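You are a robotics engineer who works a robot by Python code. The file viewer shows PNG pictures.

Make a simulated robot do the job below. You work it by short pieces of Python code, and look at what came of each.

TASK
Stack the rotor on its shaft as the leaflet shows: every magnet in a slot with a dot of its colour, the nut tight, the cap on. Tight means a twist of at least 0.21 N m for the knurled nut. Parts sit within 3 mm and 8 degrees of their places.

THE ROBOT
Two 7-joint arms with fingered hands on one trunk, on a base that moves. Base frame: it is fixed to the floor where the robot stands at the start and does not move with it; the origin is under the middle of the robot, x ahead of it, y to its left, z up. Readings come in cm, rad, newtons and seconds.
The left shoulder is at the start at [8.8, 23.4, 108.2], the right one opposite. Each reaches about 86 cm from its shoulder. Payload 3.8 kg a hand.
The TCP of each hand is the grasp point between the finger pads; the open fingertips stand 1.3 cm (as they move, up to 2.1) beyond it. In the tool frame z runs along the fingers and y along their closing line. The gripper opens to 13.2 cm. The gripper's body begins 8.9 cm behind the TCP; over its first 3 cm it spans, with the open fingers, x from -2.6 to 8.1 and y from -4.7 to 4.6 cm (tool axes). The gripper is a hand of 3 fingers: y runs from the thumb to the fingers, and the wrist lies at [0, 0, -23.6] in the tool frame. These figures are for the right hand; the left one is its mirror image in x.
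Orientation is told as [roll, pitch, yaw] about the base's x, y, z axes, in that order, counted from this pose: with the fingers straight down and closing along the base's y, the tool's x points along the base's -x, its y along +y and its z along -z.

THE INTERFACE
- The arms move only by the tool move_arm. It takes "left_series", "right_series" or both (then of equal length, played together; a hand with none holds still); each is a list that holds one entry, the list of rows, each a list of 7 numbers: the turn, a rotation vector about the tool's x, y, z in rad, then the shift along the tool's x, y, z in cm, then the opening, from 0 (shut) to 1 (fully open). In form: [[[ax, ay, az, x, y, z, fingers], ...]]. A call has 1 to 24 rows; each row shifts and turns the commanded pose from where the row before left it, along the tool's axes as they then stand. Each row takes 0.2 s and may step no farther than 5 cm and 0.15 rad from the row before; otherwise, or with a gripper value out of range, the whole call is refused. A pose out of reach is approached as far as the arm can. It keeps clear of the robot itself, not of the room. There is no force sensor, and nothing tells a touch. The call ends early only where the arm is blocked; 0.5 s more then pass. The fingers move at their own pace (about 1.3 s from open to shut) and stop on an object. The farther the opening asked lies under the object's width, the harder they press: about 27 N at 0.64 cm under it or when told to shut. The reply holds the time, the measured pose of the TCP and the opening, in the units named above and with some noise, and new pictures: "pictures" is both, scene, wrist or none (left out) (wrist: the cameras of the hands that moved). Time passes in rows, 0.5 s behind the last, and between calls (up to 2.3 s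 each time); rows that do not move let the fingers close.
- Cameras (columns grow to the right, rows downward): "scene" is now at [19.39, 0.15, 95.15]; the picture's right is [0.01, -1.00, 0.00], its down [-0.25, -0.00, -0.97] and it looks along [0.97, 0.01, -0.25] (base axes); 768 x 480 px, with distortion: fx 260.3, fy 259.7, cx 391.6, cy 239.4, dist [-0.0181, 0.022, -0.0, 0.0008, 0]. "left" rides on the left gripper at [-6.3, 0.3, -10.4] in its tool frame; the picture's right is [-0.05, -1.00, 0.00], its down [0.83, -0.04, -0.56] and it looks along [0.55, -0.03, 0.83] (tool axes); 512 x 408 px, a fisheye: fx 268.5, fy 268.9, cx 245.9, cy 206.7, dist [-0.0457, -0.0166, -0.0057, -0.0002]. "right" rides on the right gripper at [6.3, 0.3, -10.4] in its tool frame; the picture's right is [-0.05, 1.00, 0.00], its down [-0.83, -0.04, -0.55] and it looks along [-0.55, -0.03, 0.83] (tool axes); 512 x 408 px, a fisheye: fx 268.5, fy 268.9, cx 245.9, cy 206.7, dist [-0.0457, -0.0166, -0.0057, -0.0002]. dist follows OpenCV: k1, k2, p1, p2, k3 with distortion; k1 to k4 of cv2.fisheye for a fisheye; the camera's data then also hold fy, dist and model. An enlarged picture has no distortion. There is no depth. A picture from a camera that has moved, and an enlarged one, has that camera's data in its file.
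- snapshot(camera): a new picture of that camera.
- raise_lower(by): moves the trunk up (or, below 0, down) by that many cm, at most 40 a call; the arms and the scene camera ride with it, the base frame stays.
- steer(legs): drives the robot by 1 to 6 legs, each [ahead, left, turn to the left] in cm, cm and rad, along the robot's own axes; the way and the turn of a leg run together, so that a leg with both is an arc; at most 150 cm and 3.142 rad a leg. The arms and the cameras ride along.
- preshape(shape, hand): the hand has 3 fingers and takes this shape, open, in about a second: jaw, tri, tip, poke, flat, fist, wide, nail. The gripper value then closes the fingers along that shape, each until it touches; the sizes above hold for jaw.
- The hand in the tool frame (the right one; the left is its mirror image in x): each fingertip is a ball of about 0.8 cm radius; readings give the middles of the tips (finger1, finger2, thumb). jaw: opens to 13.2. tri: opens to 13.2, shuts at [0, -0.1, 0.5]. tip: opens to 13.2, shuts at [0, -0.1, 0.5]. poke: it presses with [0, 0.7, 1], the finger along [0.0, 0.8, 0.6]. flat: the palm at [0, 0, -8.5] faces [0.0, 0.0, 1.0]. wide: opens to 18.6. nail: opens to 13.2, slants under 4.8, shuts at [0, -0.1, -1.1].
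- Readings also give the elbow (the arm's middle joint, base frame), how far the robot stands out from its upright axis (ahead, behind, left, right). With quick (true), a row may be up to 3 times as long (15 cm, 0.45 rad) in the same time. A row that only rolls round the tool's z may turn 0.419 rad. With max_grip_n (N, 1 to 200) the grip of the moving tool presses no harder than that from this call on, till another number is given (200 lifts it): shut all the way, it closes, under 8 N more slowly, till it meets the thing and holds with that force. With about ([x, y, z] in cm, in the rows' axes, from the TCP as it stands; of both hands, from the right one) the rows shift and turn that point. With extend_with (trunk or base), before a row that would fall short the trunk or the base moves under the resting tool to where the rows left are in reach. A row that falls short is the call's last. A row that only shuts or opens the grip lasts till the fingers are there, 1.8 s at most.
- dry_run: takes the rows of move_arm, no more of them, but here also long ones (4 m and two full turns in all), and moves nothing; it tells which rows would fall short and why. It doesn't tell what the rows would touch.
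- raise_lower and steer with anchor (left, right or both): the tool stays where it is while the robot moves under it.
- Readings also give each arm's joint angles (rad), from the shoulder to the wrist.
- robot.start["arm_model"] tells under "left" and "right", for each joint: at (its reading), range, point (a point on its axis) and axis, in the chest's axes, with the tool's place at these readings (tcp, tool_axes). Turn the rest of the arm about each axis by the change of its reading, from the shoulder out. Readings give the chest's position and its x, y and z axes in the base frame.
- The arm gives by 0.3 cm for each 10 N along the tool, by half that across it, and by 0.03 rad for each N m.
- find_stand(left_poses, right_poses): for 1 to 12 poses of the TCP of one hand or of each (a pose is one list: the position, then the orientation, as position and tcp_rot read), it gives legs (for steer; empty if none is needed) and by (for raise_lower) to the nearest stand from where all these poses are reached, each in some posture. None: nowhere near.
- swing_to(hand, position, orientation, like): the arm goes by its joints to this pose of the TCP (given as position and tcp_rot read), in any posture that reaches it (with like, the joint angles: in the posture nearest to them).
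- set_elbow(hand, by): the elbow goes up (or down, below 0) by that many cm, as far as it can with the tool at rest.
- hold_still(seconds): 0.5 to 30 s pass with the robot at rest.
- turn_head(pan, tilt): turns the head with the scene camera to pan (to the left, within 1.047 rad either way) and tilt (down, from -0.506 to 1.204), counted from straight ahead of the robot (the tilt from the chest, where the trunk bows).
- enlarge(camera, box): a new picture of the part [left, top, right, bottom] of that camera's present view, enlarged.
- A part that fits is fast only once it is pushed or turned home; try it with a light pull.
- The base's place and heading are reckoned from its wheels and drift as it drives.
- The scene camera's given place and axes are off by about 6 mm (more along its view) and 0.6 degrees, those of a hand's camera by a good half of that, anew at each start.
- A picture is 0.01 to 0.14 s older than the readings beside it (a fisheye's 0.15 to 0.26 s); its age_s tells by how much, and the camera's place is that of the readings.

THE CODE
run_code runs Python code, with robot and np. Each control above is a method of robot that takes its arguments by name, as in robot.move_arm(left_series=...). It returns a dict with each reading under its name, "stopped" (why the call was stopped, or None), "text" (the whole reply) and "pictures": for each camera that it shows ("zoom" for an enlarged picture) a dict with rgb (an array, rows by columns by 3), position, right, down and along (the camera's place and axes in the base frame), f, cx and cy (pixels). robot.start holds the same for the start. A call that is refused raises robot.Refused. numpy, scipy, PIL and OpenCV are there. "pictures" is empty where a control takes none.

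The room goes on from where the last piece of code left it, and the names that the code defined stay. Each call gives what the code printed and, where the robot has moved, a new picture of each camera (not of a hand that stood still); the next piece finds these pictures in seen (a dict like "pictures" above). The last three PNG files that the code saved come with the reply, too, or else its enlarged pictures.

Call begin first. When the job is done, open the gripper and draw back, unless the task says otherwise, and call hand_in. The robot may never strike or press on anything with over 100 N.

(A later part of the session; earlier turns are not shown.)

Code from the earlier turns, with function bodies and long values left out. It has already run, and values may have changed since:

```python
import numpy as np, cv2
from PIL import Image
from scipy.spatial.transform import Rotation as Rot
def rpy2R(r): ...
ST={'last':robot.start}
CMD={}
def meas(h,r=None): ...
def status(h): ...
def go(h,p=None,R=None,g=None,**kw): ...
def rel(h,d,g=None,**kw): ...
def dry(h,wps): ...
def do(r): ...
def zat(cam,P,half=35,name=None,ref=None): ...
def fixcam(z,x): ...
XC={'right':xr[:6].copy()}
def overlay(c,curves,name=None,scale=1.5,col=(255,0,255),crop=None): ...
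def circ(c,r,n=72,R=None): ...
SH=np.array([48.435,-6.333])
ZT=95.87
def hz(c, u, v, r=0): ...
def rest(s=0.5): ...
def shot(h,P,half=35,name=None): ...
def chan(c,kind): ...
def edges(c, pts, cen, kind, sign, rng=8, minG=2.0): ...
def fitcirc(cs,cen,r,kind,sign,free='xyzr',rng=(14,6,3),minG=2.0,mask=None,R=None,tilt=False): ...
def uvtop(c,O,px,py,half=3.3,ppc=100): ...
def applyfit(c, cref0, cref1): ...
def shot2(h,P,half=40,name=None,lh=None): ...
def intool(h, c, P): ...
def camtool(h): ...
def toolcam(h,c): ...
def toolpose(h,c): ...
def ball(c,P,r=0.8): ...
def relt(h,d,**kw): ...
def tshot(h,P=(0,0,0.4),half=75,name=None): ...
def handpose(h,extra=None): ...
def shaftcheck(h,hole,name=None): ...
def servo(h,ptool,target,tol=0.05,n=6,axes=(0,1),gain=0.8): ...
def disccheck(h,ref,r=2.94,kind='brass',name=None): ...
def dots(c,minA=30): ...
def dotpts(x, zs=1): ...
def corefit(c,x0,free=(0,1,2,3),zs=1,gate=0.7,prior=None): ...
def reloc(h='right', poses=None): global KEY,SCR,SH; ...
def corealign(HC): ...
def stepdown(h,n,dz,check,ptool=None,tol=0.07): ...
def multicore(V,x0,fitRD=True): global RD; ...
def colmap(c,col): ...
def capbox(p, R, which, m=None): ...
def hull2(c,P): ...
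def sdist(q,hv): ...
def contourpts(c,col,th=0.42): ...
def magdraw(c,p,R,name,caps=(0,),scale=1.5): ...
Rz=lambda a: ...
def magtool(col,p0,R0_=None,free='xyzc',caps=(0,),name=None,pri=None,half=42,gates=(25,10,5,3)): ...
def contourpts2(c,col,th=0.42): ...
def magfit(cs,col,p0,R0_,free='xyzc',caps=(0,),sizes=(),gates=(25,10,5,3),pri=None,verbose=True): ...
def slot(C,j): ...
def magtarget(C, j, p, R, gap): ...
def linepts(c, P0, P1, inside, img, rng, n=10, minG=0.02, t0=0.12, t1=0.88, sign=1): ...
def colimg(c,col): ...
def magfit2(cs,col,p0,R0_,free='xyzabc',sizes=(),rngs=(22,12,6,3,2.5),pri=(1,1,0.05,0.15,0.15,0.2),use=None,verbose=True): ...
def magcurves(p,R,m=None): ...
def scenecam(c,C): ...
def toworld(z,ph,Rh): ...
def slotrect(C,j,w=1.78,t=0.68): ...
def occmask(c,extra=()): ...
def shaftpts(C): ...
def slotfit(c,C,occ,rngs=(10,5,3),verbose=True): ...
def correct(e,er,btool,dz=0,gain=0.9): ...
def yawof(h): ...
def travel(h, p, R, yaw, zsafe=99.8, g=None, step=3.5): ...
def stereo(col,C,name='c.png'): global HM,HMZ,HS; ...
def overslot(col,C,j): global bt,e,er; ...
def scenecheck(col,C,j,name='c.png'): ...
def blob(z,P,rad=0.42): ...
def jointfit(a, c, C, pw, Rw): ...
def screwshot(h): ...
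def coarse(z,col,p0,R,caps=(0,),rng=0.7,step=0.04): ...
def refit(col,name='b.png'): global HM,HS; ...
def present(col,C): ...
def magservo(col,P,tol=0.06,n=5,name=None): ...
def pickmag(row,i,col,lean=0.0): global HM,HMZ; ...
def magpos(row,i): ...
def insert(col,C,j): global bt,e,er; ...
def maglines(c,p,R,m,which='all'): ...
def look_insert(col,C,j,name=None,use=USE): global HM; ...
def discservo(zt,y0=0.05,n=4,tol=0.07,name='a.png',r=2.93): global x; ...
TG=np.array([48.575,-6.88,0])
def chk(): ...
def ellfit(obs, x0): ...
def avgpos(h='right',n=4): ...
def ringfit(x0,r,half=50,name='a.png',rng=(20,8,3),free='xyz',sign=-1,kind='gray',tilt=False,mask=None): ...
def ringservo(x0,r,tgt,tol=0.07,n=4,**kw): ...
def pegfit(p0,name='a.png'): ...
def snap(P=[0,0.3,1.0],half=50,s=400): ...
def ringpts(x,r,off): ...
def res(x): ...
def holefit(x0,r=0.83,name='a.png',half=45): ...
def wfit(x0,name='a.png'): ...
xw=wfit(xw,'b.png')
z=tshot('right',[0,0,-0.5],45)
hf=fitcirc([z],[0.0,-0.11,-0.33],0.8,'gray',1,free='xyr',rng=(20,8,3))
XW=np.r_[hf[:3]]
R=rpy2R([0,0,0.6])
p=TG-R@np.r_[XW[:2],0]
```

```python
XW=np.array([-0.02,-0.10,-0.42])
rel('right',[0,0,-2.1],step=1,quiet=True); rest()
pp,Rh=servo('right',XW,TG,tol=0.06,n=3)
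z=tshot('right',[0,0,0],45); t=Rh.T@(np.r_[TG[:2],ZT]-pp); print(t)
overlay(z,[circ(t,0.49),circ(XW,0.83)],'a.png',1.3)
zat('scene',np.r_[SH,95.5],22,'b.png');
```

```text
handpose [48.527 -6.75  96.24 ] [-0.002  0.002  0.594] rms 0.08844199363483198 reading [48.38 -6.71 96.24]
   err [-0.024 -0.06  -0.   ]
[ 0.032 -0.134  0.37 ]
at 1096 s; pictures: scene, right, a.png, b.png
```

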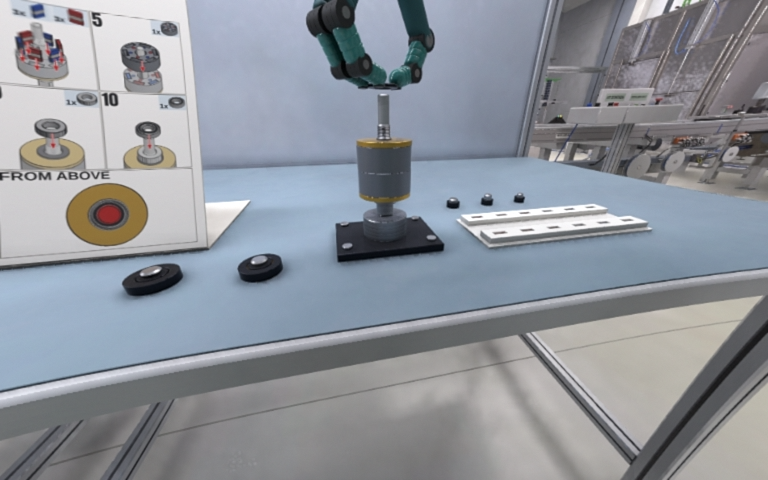

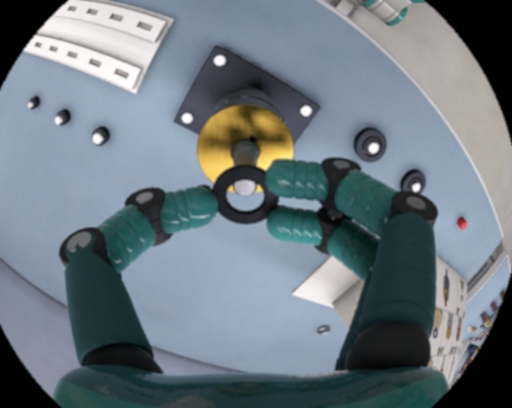

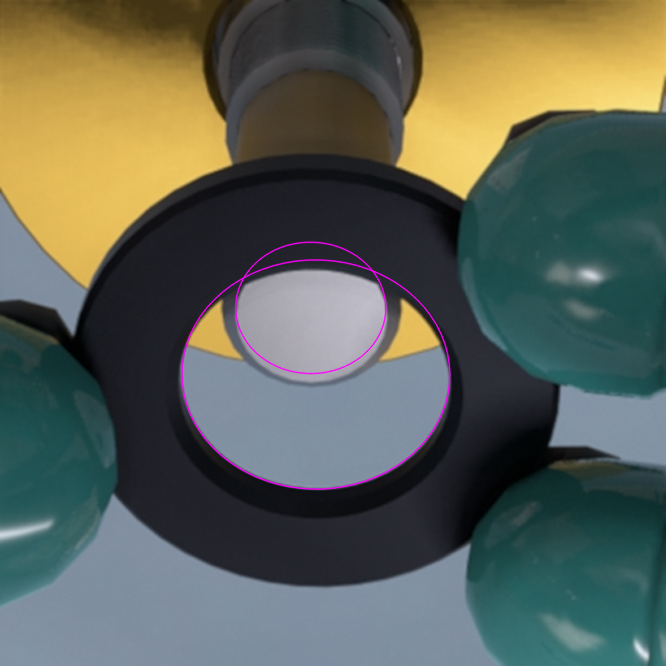

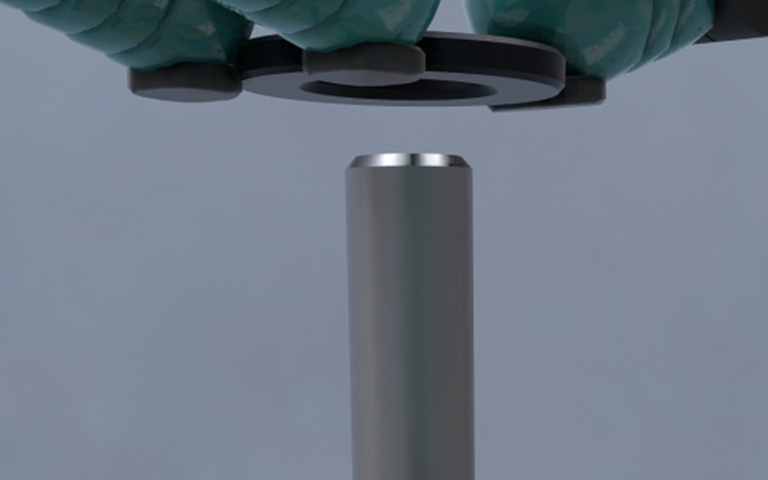

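```python
ims=[]
for dz in [1.5,1.5,0.9,0.4]:
    rel('right',[0,0,-dz],step=0.4,quiet=True); rest()
    pp,Rh=servo('right',XW,TG,tol=0.07,n=2); snap([0,0,-0.5],50)
Image.fromarray(np.hstack(ims)).save('a.png')
zat('scene',np.r_[SH,92.5],22,'b.png');
```

```text
handpose [48.516 -6.723 94.817] [-0.003  0.004  0.593] rms 0.06916038324585312 reading [48.31 -6.68 94.81]
   err [-0.014 -0.087 -0.   ]
handpose [48.474 -6.892 94.831] [ 0.001 -0.001  0.594] rms 0.11062951486780294 reading [48.32 -6.76 94.8 ]
   err [ 0.029  0.084 -0.   ]
handpose [48.457 -6.822 93.316] [-0.002  0.002  0.594] rms 0.10437718389053449 reading [48.41 -6.7  93.3 ]
   err [ 0.045  0.013 -0.   ]
handpose [48.44  -6.866 92.425] [-0.002  0.002  0.594] rms 0.09272262870086383 reading [48.36 -6.91 92.52]
   err [ 0.063  0.057 -0.   ]
handpose [48.432 -6.875 91.995] [-0.002  0.001  0.594] rms 0.08293806144738565 reading [48.3  -6.91 92.04]
   err [ 0.071  0.066 -0.   ]
handpose [48.438 -6.88  92.005] [-0.001  0.001  0.594] rms 0.08941350551995703 reading [48.31 -6.91 92.04]
   err [ 0.064  0.071 -0.   ]
at 1104 s; pictures: scene, right, a.png, b.png
```

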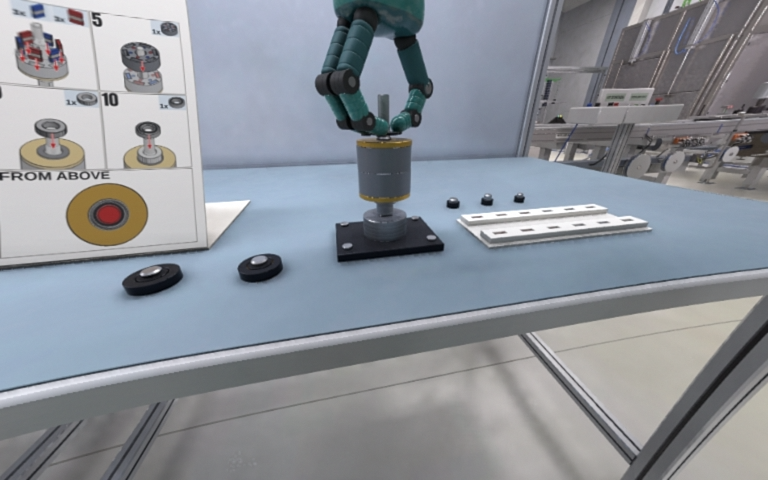

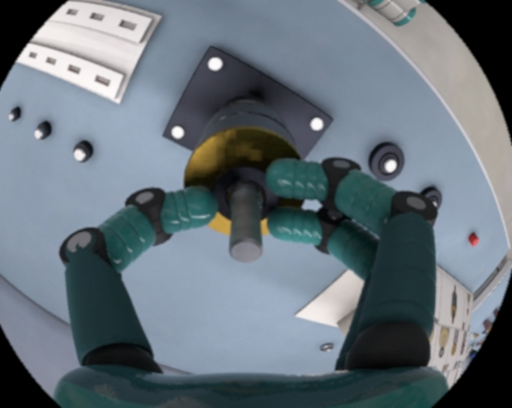

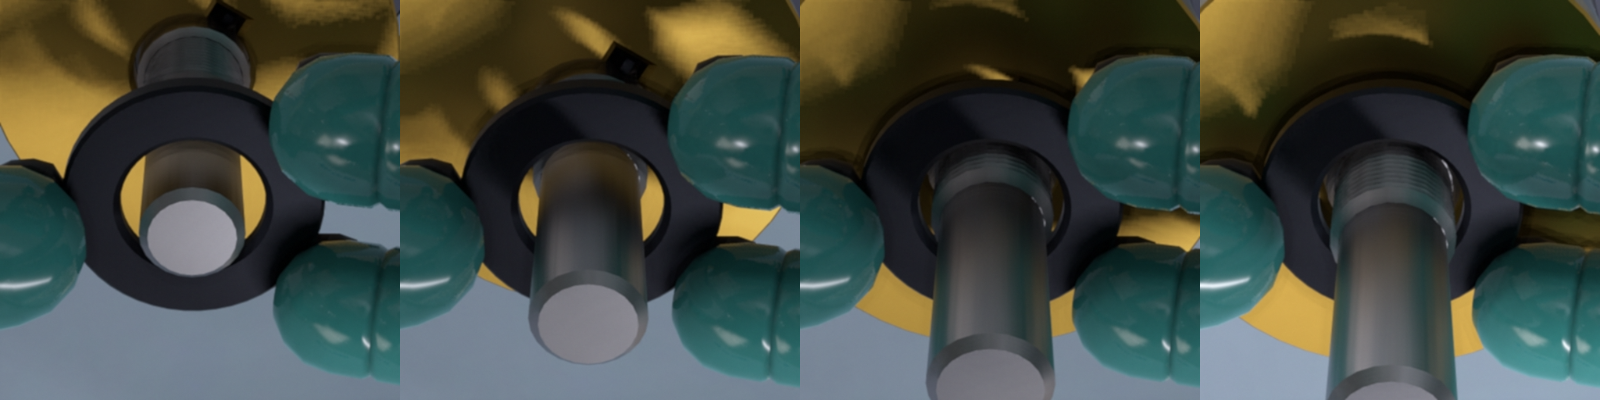

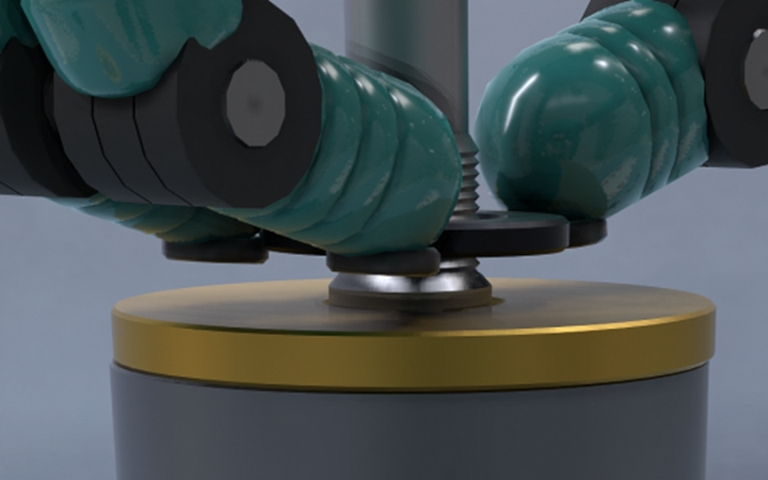

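```python
rel('right',[0,0,-0.35],step=0.15,quiet=True); rest(); zat('scene',np.r_[SH,92.5],22,'c.png')
go('right',g=0.3); rest()
rel('right',[0,0,8],step=1.5); rest()
zat('scene',np.r_[SH,92.5],22,'b.png'); z=shot2('right',np.r_[SH,92],50,'a.png')
```

```text
right t 1106.7 pos [48.42 -6.78 91.58] rpy [0.    0.002 0.595] w 3.72 err [ 0.031  0.235 -0.17 ] rerr [-0.001  0.002 -0.005] stopped None
right t 1108.8 pos [48.55 -6.92 99.68] rpy [0.    0.002 0.595] w 3.72 err [ 0.161  0.095 -0.07 ] rerr [-0.001  0.002 -0.005] stopped None
right fit [-0.022  0.004 -0.11   0.001 -0.001 -0.001] 0.098562665302515
at 1109 s; pictures: scene, right, c.png, b.png, a.png
```

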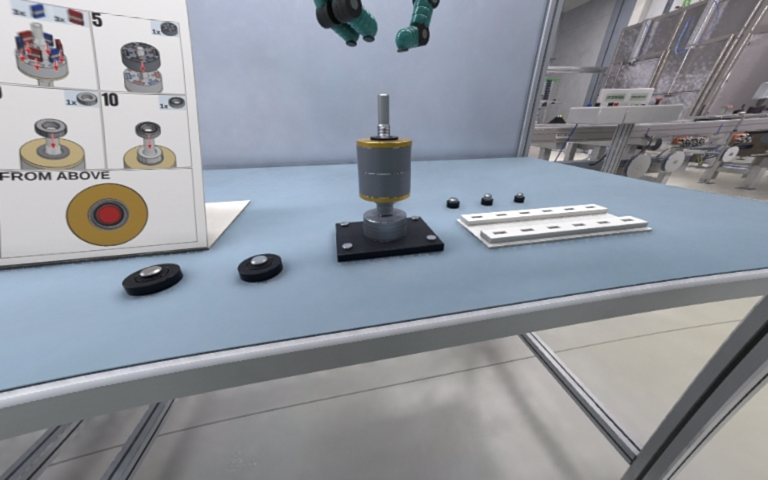

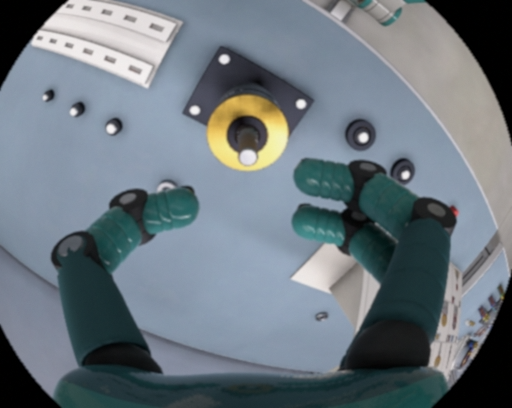

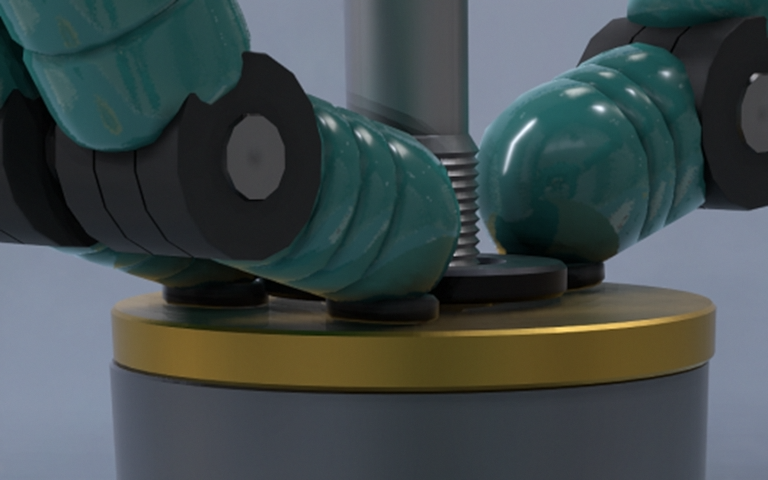

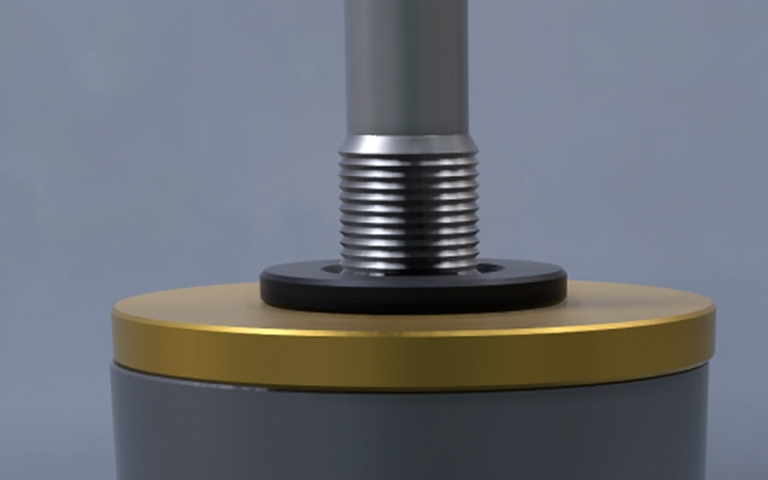

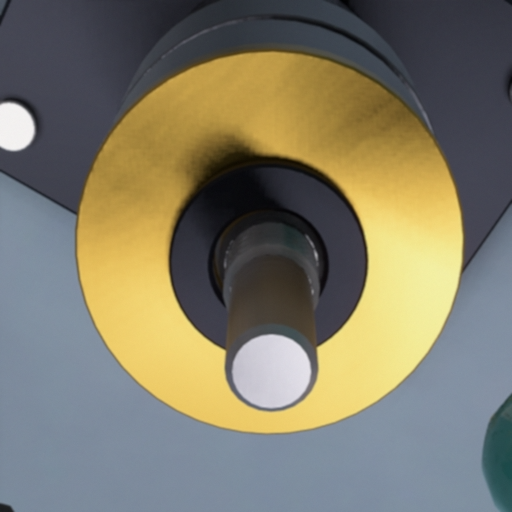

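```python
travel('right',[63.3,-10.3,0],rpy2R([0,0,1.2]),1.2,zsafe=99.6)
do(robot.preshape(shape='jaw',hand='right')); CMD['right']['g']=1
go('right',[63.3,-10.3,86],g=0.36,step=2.5); rest()
zn1=shot('right',[63.4,-10.3,80.8],36,'a.png')
znc=fixcam(zat('scene',[63.4,-10.3,80.8],14,'b.png'),XC['scene'])
```

```text
right t 1113.3 pos [ 63.18 -10.22  85.85] rpy [0.003 0.004 1.197] w 5.3 err [-0.12  0.08 -0.15] rerr [-0.003  0.004 -0.003] stopped None
at 1114 s; pictures: scene, right, a.png, b.png
```

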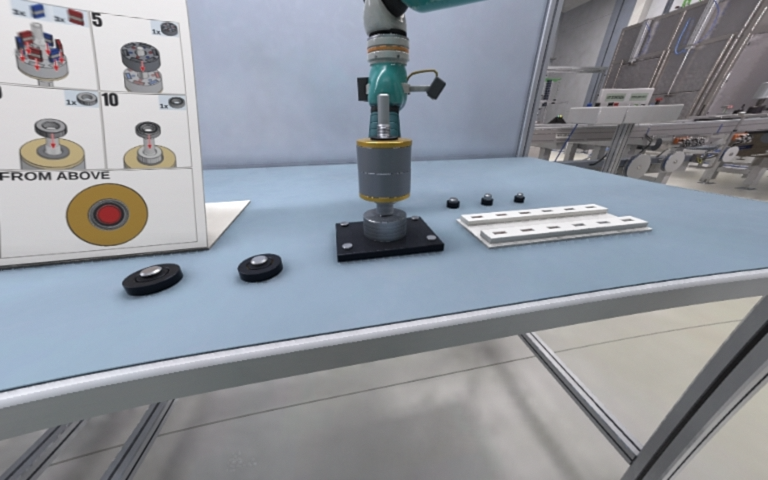

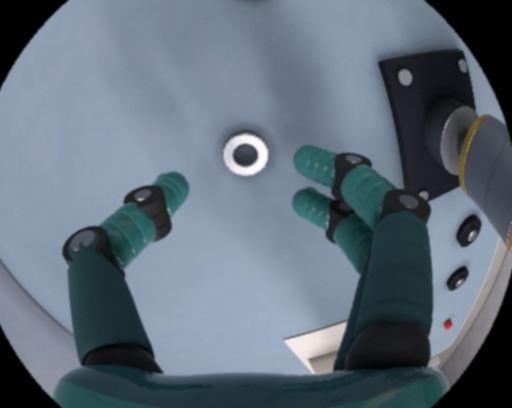

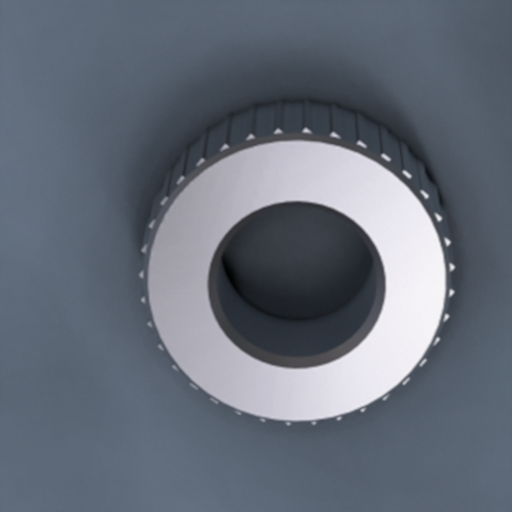

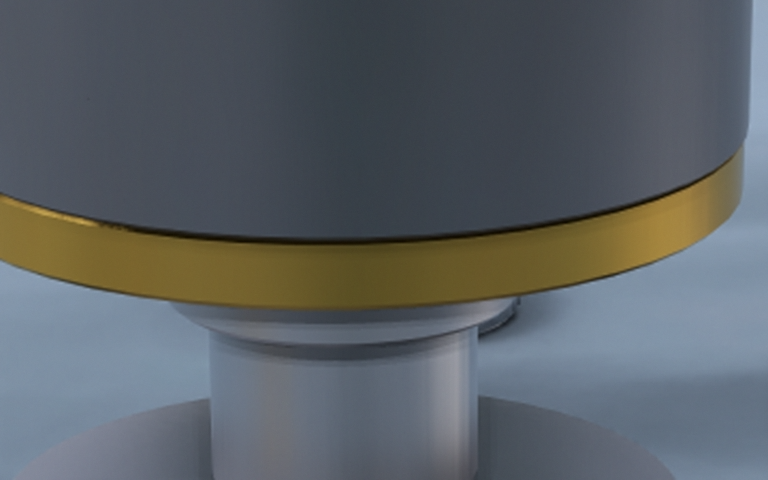

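```python
N1=fitcirc([zn1],[63.5,-10.5,81.1],1.28,'gray',1,free='xyr',rng=(50,20,6,3))
go('right',[63.0,-17,84],step=2.5); rest()
zn2=shot('right',N1[:3]-[0,0,0.5],26,'b.png')
N=fitcirc([zn1,zn2],N1[:3],N1[3],'gray',1,free='xyzr',rng=(30,10,3))
Nh=fitcirc([zn1],N[:3],0.75,'gray',-1,free='xyr',rng=(10,3))
overlay(zn2,[circ(N[:3],N[3]),circ([N[0],N[1],80],N[3]+0.07),circ(N[:3],Nh[3])],'b.png',1.5)
overlay(zn1,[circ(N[:3],N[3]),circ([N[0],N[1],80],N[3]+0.07),circ([N[0],N[1],80.1],0.7),circ(N[:3]-[0,0,.1],0.7)],'a.png',1.5)
```

```text
circle [ 63.475 -10.036  81.1     1.35 ] n [120] med 0.01
right t 1114.9 pos [ 62.83 -16.98  83.58] rpy [0.003 0.003 1.197] w 4.78 err [-0.17  0.02 -0.42] rerr [-0.002  0.004 -0.003] stopped None
circle [ 63.463 -10.057  81.157   1.344] n [120, 120] med 0.34
circle [ 63.466 -10.057  81.157   0.803] n [120] med 0.01
at 1115 s; pictures: scene, right, b.png, a.png
```

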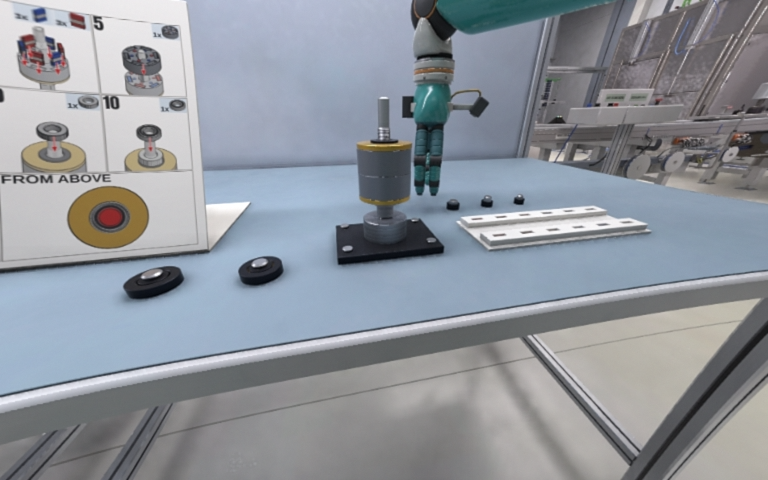

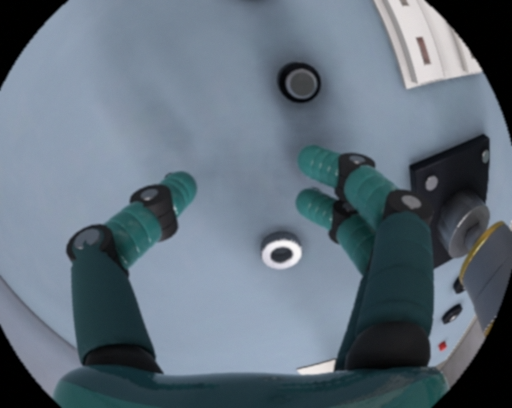

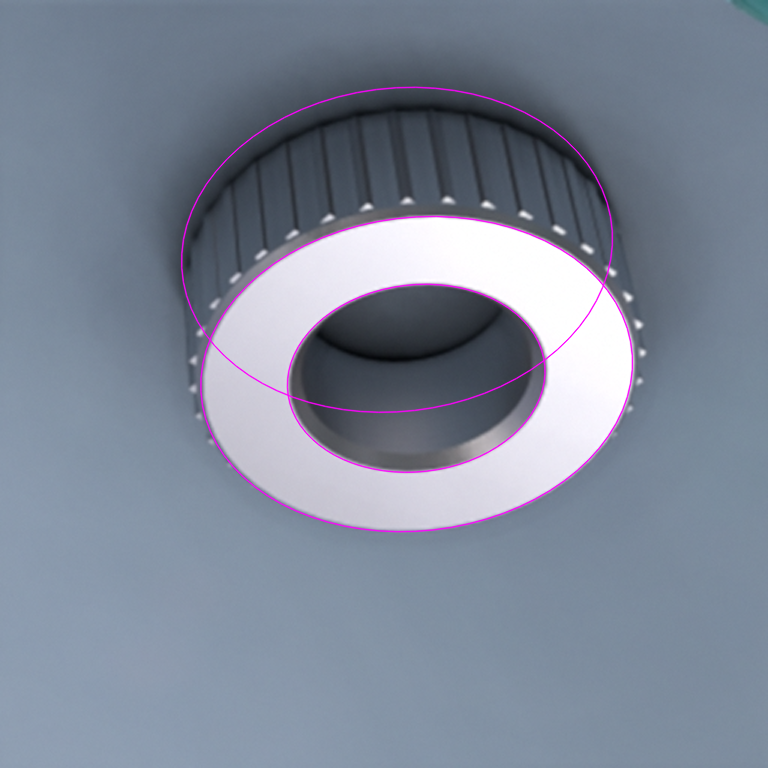

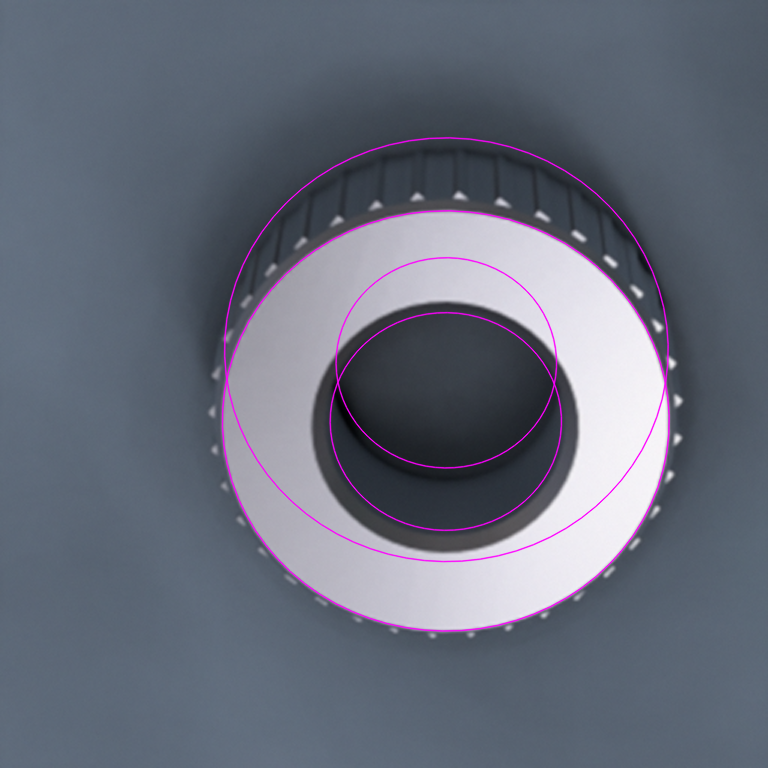

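```python
go('right',[63.46,-10.06,85.5],step=2.5,quiet=True)
do(robot.preshape(shape='nail',hand='right')); CMD['right']['g']=1
go('right',g=0.3,quiet=True); go('right',[63.46,-10.06,82.8],step=1.5,quiet=True); pa=avgpos(n=3); Rm=meas('right')[1]
n0=Rm.T@(np.array([63.46,-10.06,81.0])-pa); print(pa,n0)
def nutfit(x0,name='a.png',r=1.355,rng=(25,8,3),half=45,tilt=False,free='xyz'):
    z=tshot('right',x0[:3],half); y=fitcirc([z],x0[:3],r,'gray',1,free=free,rng=rng,tilt=tilt)
    if name: overlay(z,[circ(y[:3],y[3],120,Rot.from_rotvec([y[4],y[5],0]).as_matrix() if tilt else np.eye(3))],name,1.3)
    return y
xn=nutfit(n0); 
relt('right',[xn[0],xn[1]-0.0,0],quiet=True); rel('right',[0,0,-2.3],step=0.8,quiet=True); pa=avgpos(n=3); print(pa)
xn=nutfit([0,0,pa[2]-81.0],name='b.png')
```

```text
[63.447 -9.887 82.39 ] [ 0.151 -0.08   1.39 ]
circle [ 0.056 -0.101  1.39   1.355] n [120] med 0.01
[ 63.437 -10.04   80.177]
circle [-0.018  0.103 -0.783  1.355] n [120] med 0.24
at 1125 s; pictures: scene, right, a.png, b.png
```

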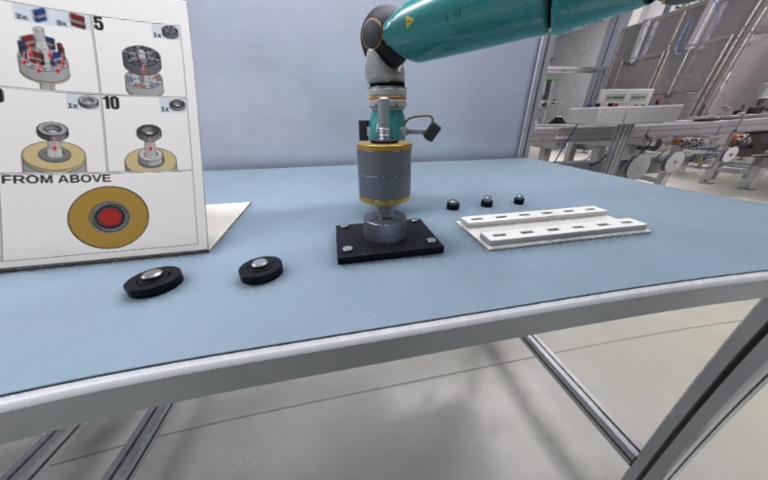

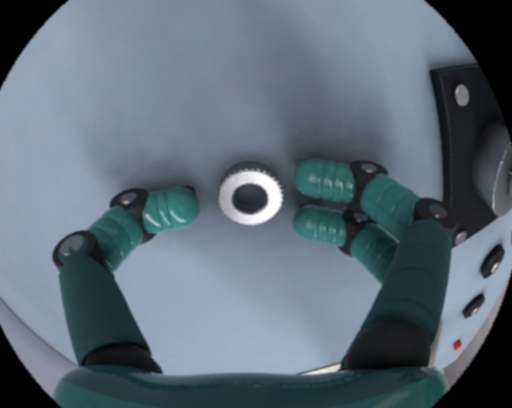

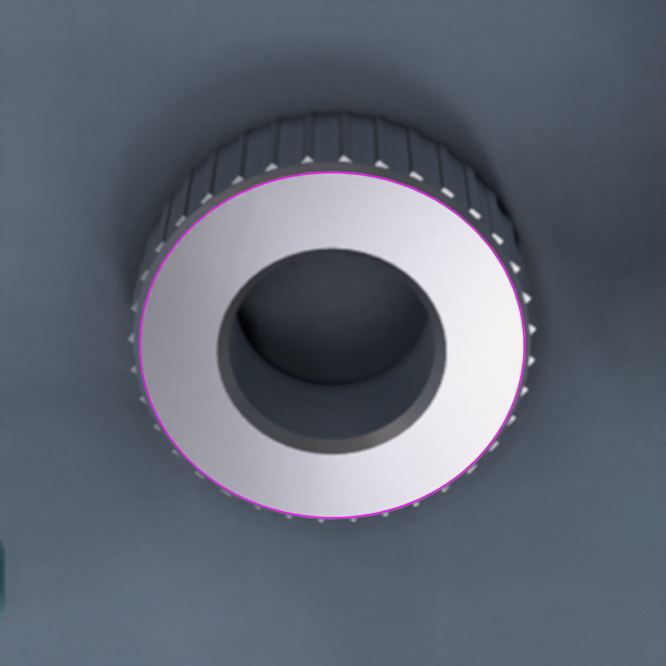

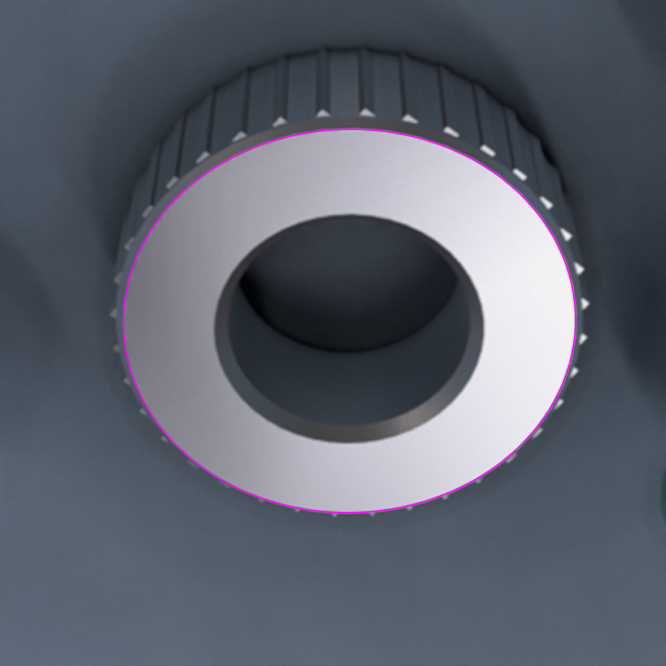

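```python
relt('right',[0,0.06,0.42],step=0.2,quiet=True); pa=avgpos(n=2); print(pa)
xn=nutfit([0,0.05,-1.2],name=None)
if xn[2]>-1.15: rel('right',[0,0,-(xn[2]+1.25)],quiet=True); rest(); xn=nutfit([0,0.05,-1.25],name=None)
go('right',g=0.0,max_grip_n=5); rest(1.0); print(ST['last']['right_fingertips'])
xn=nutfit(xn,name='a.png',tilt=True)
rel('right',[0,0,0.8],step=0.4); rest(1.0)
xn=nutfit(xn,name='b.png',tilt=True); print(ST['last']['right_fingertips'])
```

```text
[ 63.365 -10.1    79.97 ]
circle [ 0.001  0.037 -1.168  1.355] n [119] med 0.19
right t 1128.9 pos [ 63.36 -10.1   79.99] rpy [0.003 0.004 1.197] w 1.96 err [-0.117  0.027 -0.09 ] rerr [-0.003  0.004 -0.003] stopped None
[[1.17, 1.68, -1.13], [-1.24, 1.75, -0.98], [0.0, -2.13, -1.21]]
circle [-0.026 -0.111 -1.146  1.355  0.006 -0.001] n [94] med 0.05
right t 1130.7 pos [63.39 -9.92 80.66] rpy [0.003 0.004 1.197] w 1.91 err [-0.087  0.207 -0.22 ] rerr [-0.003  0.004 -0.003] stopped None
circle [-0.028 -0.107 -1.13   1.355  0.012 -0.   ] n [93] med 0.1
[[1.17, 1.68, -1.13], [-1.24, 1.75, -0.98], [0.0, -2.13, -1.21]]
at 1132 s; pictures: scene, right, a.png, b.png
```

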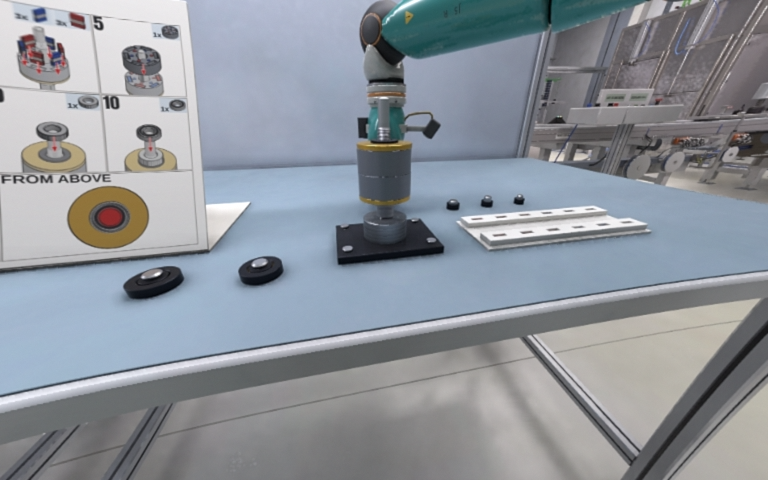

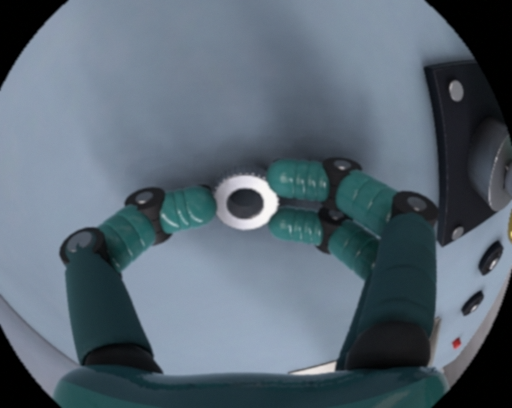

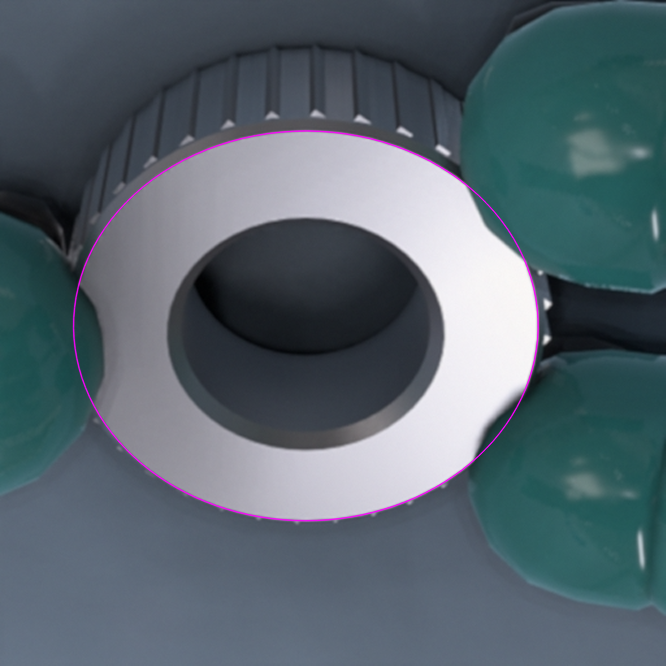

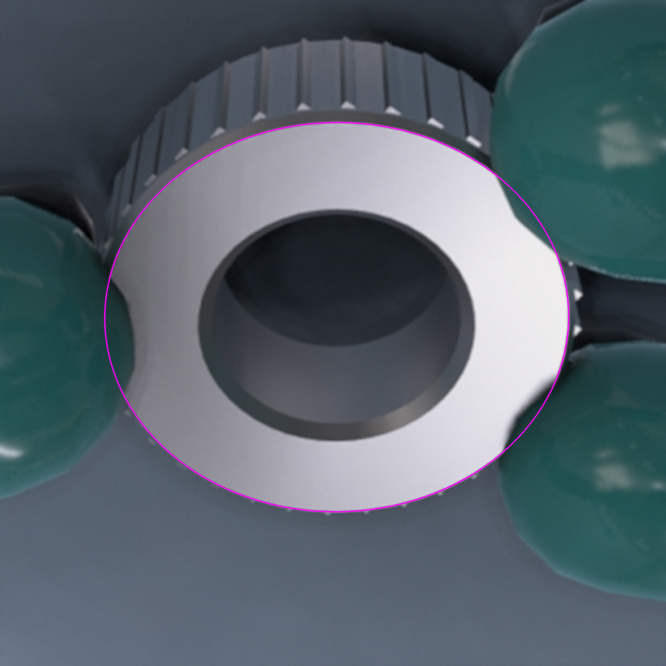

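```python
rel('right',[0,0,0.8],step=0.4,quiet=True); rest(4.0)
x1=nutfit(xn,name=None,tilt=True,rng=(10,5,3))
assert abs(x1[2]-xn[2])<0.05
XN=x1.copy()
R=rpy2R([0,0,1.2]); p=TG-R@np.r_[XN[:2],0]
rel('right',[0,0,4],step=1.5,quiet=True)
travel('right',p,R,1.2,zsafe=98.5,step=2.5); rest(); status('right')
x1=nutfit(XN,name='a.png',tilt=True,rng=(10,5,3))
pp,Rh=servo('right',x1,TG,tol=0.1,n=2)
```

```text
circle [-0.017 -0.146 -1.153  1.355 -0.01  -0.028] n [97] med 0.08
right t 1140.9 pos [48.5  -6.52 98.32] rpy [0.003 0.004 1.197] w 1.95 err [ 0.068  0.323 -0.18 ] rerr [-0.003  0.004 -0.003] stopped None
circle [-0.033 -0.143 -1.148  1.355 -0.007 -0.009] n [95] med 0.04
handpose [48.602 -6.591 98.306] [0.002 0.003 1.197] rms 0.04455818365559251 reading [48.5  -6.52 98.32]
   err [-0.176 -0.269 -0.   ]
handpose [48.419 -6.843 98.294] [-0.     0.004  1.197] rms 0.06918853720397448 reading [48.33 -6.96 98.25]
   err [ 0.009 -0.019 -0.   ]
at 1142 s; pictures: scene, right, a.png
```

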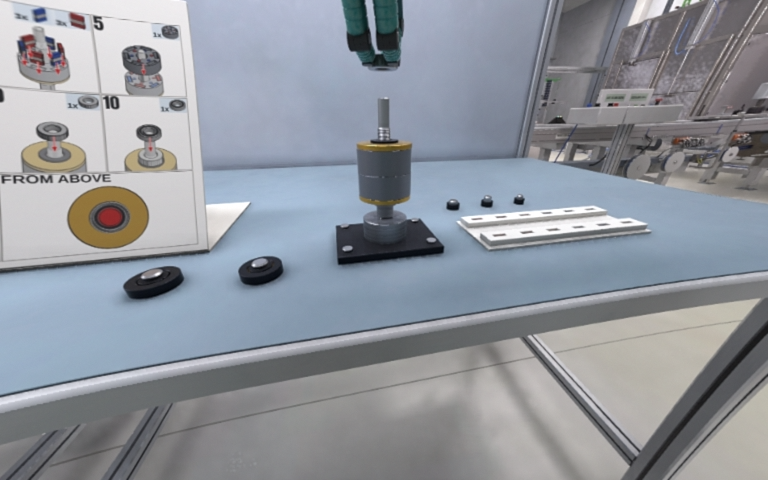

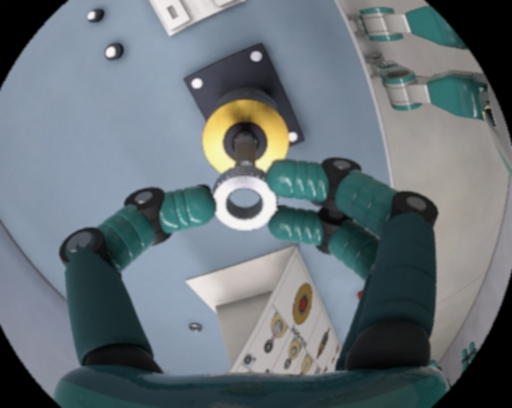

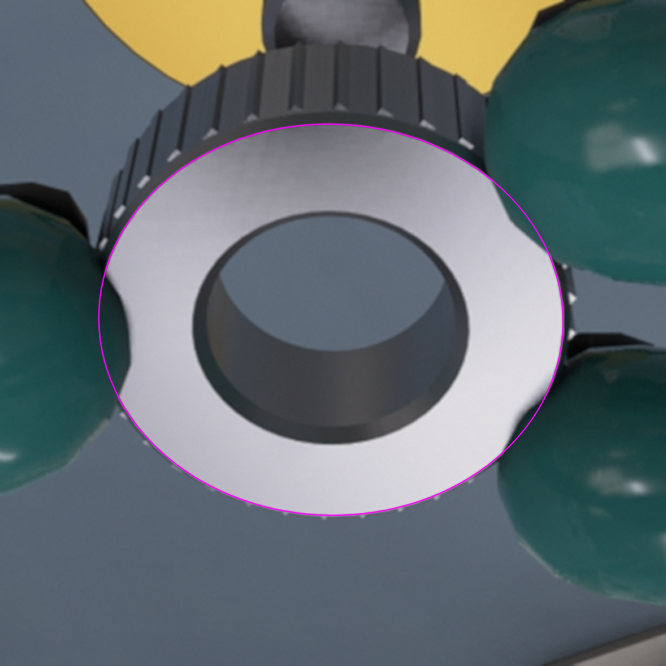

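```python
XN=x1.copy()
rel('right',[0,0,-2.1],step=1,quiet=True); rest()
pp,Rh=servo('right',XN,TG,tol=0.05,n=3)
z=tshot('right',[0,0,-0.5],45); t=Rh.T@(np.r_[TG[:2],ZT]-pp); print(t)
overlay(z,[circ(t,0.49),circ(XN[:3],1.355)],'a.png',1.3)
zat('scene',np.r_[SH,95.5],22,'b.png');
```

```text
handpose [48.419 -6.923 96.287] [0.002 0.005 1.197] rms 0.17521352050327993 reading [48.22 -6.95 96.33]
   err [ 0.008  0.06  -0.   ]
handpose [48.443 -6.963 96.183] [0.003 0.003 1.197] rms 0.14996639929728395 reading [48.33 -7.   96.16]
   err [-0.017  0.103 -0.   ]
handpose [48.341 -6.8   96.254] [0.001 0.005 1.197] rms 0.05303144782144923 reading [48.21 -6.87 96.16]
   err [ 0.086 -0.064 -0.   ]
[-0.013 -0.248  0.383]
at 1145 s; pictures: scene, right, a.png, b.png
```

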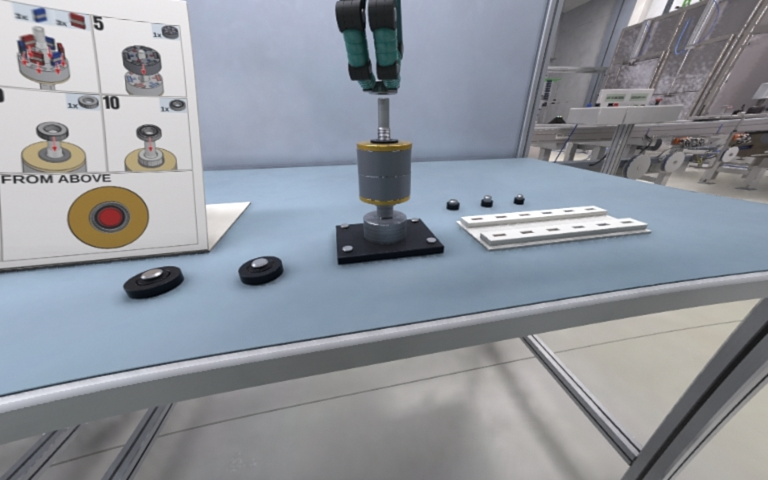

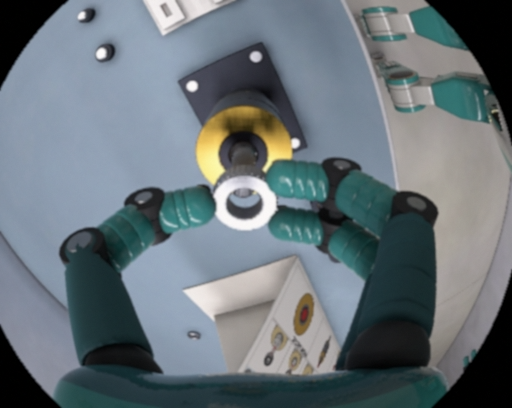

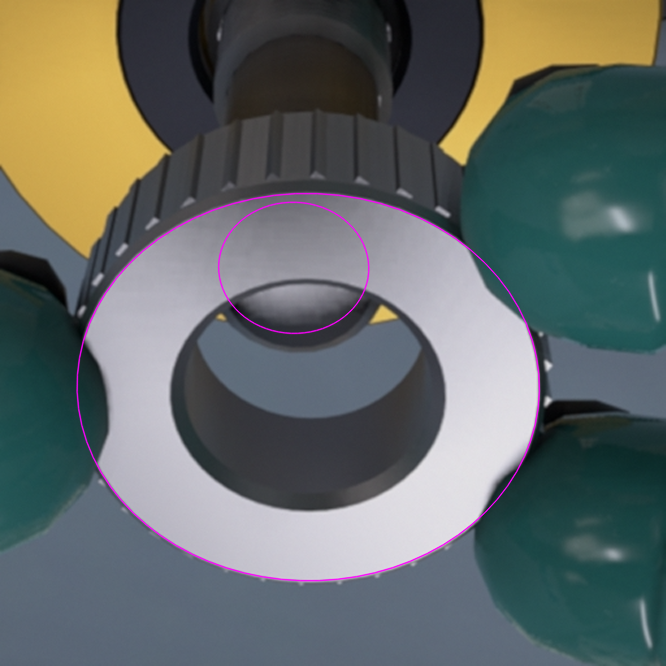

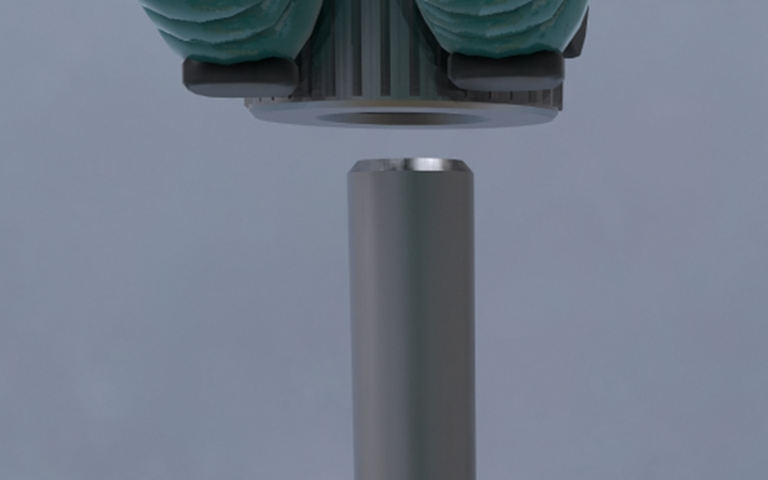

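```python
ims=[]
for dd in [[0.05,-0.04,-0.7],[0,0,-0.7],[0,0,-0.8],[0,0,-0.6]]:
    rel('right',dd,step=0.25,quiet=True); rest()
    y=nutfit(XN,name=None,tilt=True,rng=(12,5,3)); snap([0,0,-1],50)
    if abs(y[2]-XN[2])>0.12: print('shift'); break
    pp,Rh=servo('right',XN,TG,tol=0.09,n=2,gain=0.6)
Image.fromarray(np.hstack(ims)).save('a.png')
zat('scene',np.r_[SH,93.3],22,'b.png');
```

```text
circle [-0.033 -0.143 -1.147  1.355 -0.007 -0.009] n [95] med 0.02
handpose [48.427 -6.85  95.548] [0.001 0.004 1.198] rms 0.06979362219199121 reading [48.41 -6.78 95.47]
   err [-0.    -0.012 -0.   ]
circle [-0.033 -0.143 -1.146  1.355 -0.007 -0.009] n [95] med 0.06
handpose [48.569 -6.83  94.789] [0.002 0.007 1.197] rms 0.03332444069511961 reading [48.43 -6.87 94.79]
   err [-0.145 -0.036 -0.   ]
handpose [48.477 -6.842 94.802] [0.003 0.005 1.197] rms 0.019915530503244173 reading [48.45 -6.79 94.85]
   err [-0.053 -0.02  -0.   ]
circle [-0.033 -0.143 -1.146  1.355 -0.007 -0.009] n [95] med 0.03
handpose [48.374 -6.843 94.023] [0.001 0.005 1.197] rms 0.07056958438462135 reading [48.36 -6.81 93.95]
   err [ 0.052 -0.021 -0.   ]
circle [-0.033 -0.143 -1.145  1.355 -0.007 -0.01 ] n [63] med 0.14
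handpose [48.408 -6.865 93.429] [0.004 0.004 1.197] rms 0.05344491805930846 reading [48.23 -6.82 93.44]
   err [ 0.016  0.004 -0.   ]
at 1152 s; pictures: scene, right, a.png, b.png
```

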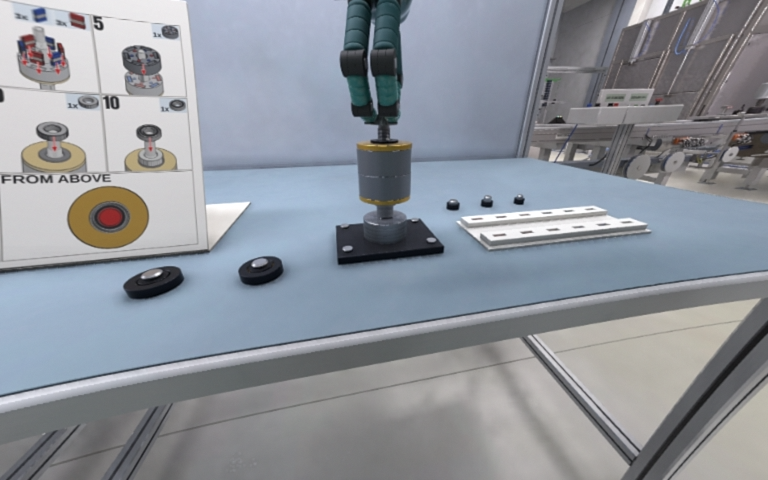

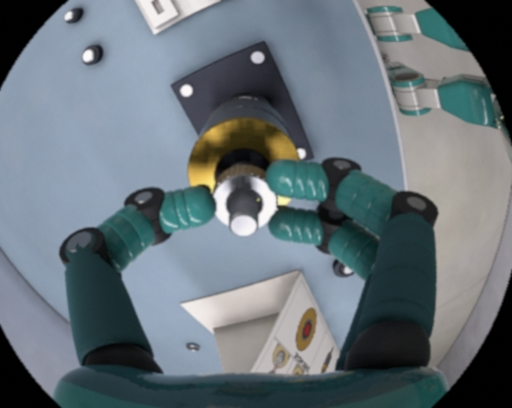

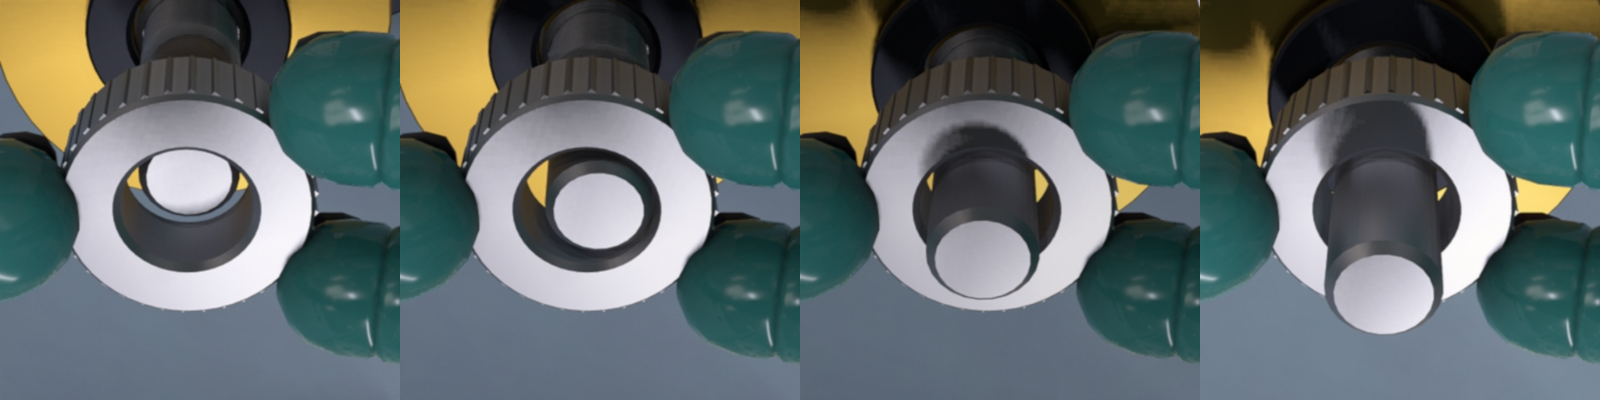

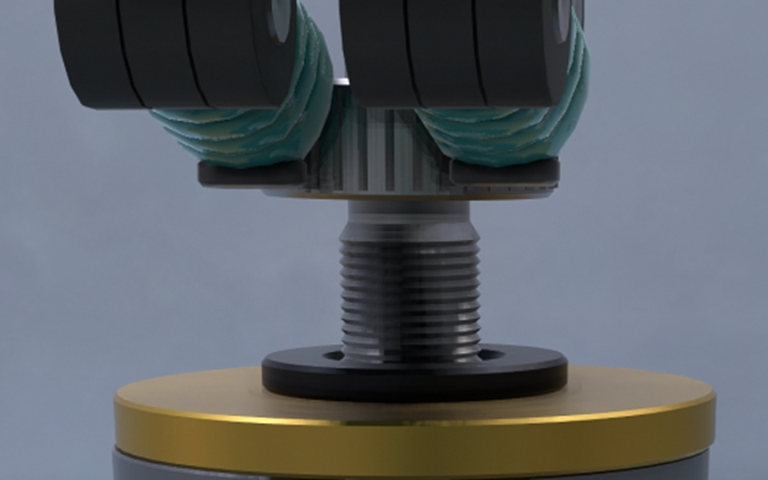

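```python
ims=[]; sc=[]
for i in range(4):
    rel('right',[0,0,-0.2],step=0.1,quiet=True); rest()
    y=nutfit(XN,name=None,tilt=True,rng=(12,5,3)); pp,Rh,a2=handpose('right'); print('   nut top z',(pp+Rh@y[:3]),'lag',pp[2]-CMD['right']['p'][2])
    sc.append(zat('scene',np.r_[SH,93.0],22)['rgb'][:,200:620])
    if abs(y[2]-XN[2])>0.05 or pp[2]-CMD['right']['p'][2]>0.0: print('shift'); break
Image.fromarray(np.hstack(sc)).save('b.png')
```

```text
circle [-0.033 -0.143 -1.145  1.355 -0.007 -0.009] n [64] med 0.03
handpose [48.394 -6.827 93.295] [0.001 0.007 1.198] rms 0.0982474013502706 reading [48.27 -6.82 93.31]
   nut top z [48.543 -6.842 94.439] lag -0.10536283366714372
circle [-0.033 -0.143 -1.146  1.355 -0.007 -0.009] n [60] med 0.05
handpose [48.392 -6.866 93.137] [0.002 0.004 1.197] rms 0.14554279457297478 reading [48.23 -6.81 93.16]
   nut top z [48.541 -6.885 94.282] lag -0.06328232386073296
circle [-0.033 -0.143 -1.145  1.355 -0.007 -0.008] n [60] med 0.19
handpose [48.369 -6.93  92.892] [0.001 0.003 1.197] rms 0.03993712908040193 reading [48.34 -6.84 92.9 ]
   nut top z [48.516 -6.949 94.037] lag -0.10807216906019335
circle [-0.031 -0.142 -1.147  1.355 -0.006 -0.005] n [58] med 0.09
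handpose [48.387 -6.923 92.6  ] [0.    0.004 1.198] rms 0.08134584023431399 reading [48.27 -7.05 92.64]
   nut top z [48.532 -6.942 93.747] lag -0.20027869928945563
at 1157 s; pictures: scene, right, b.png
```

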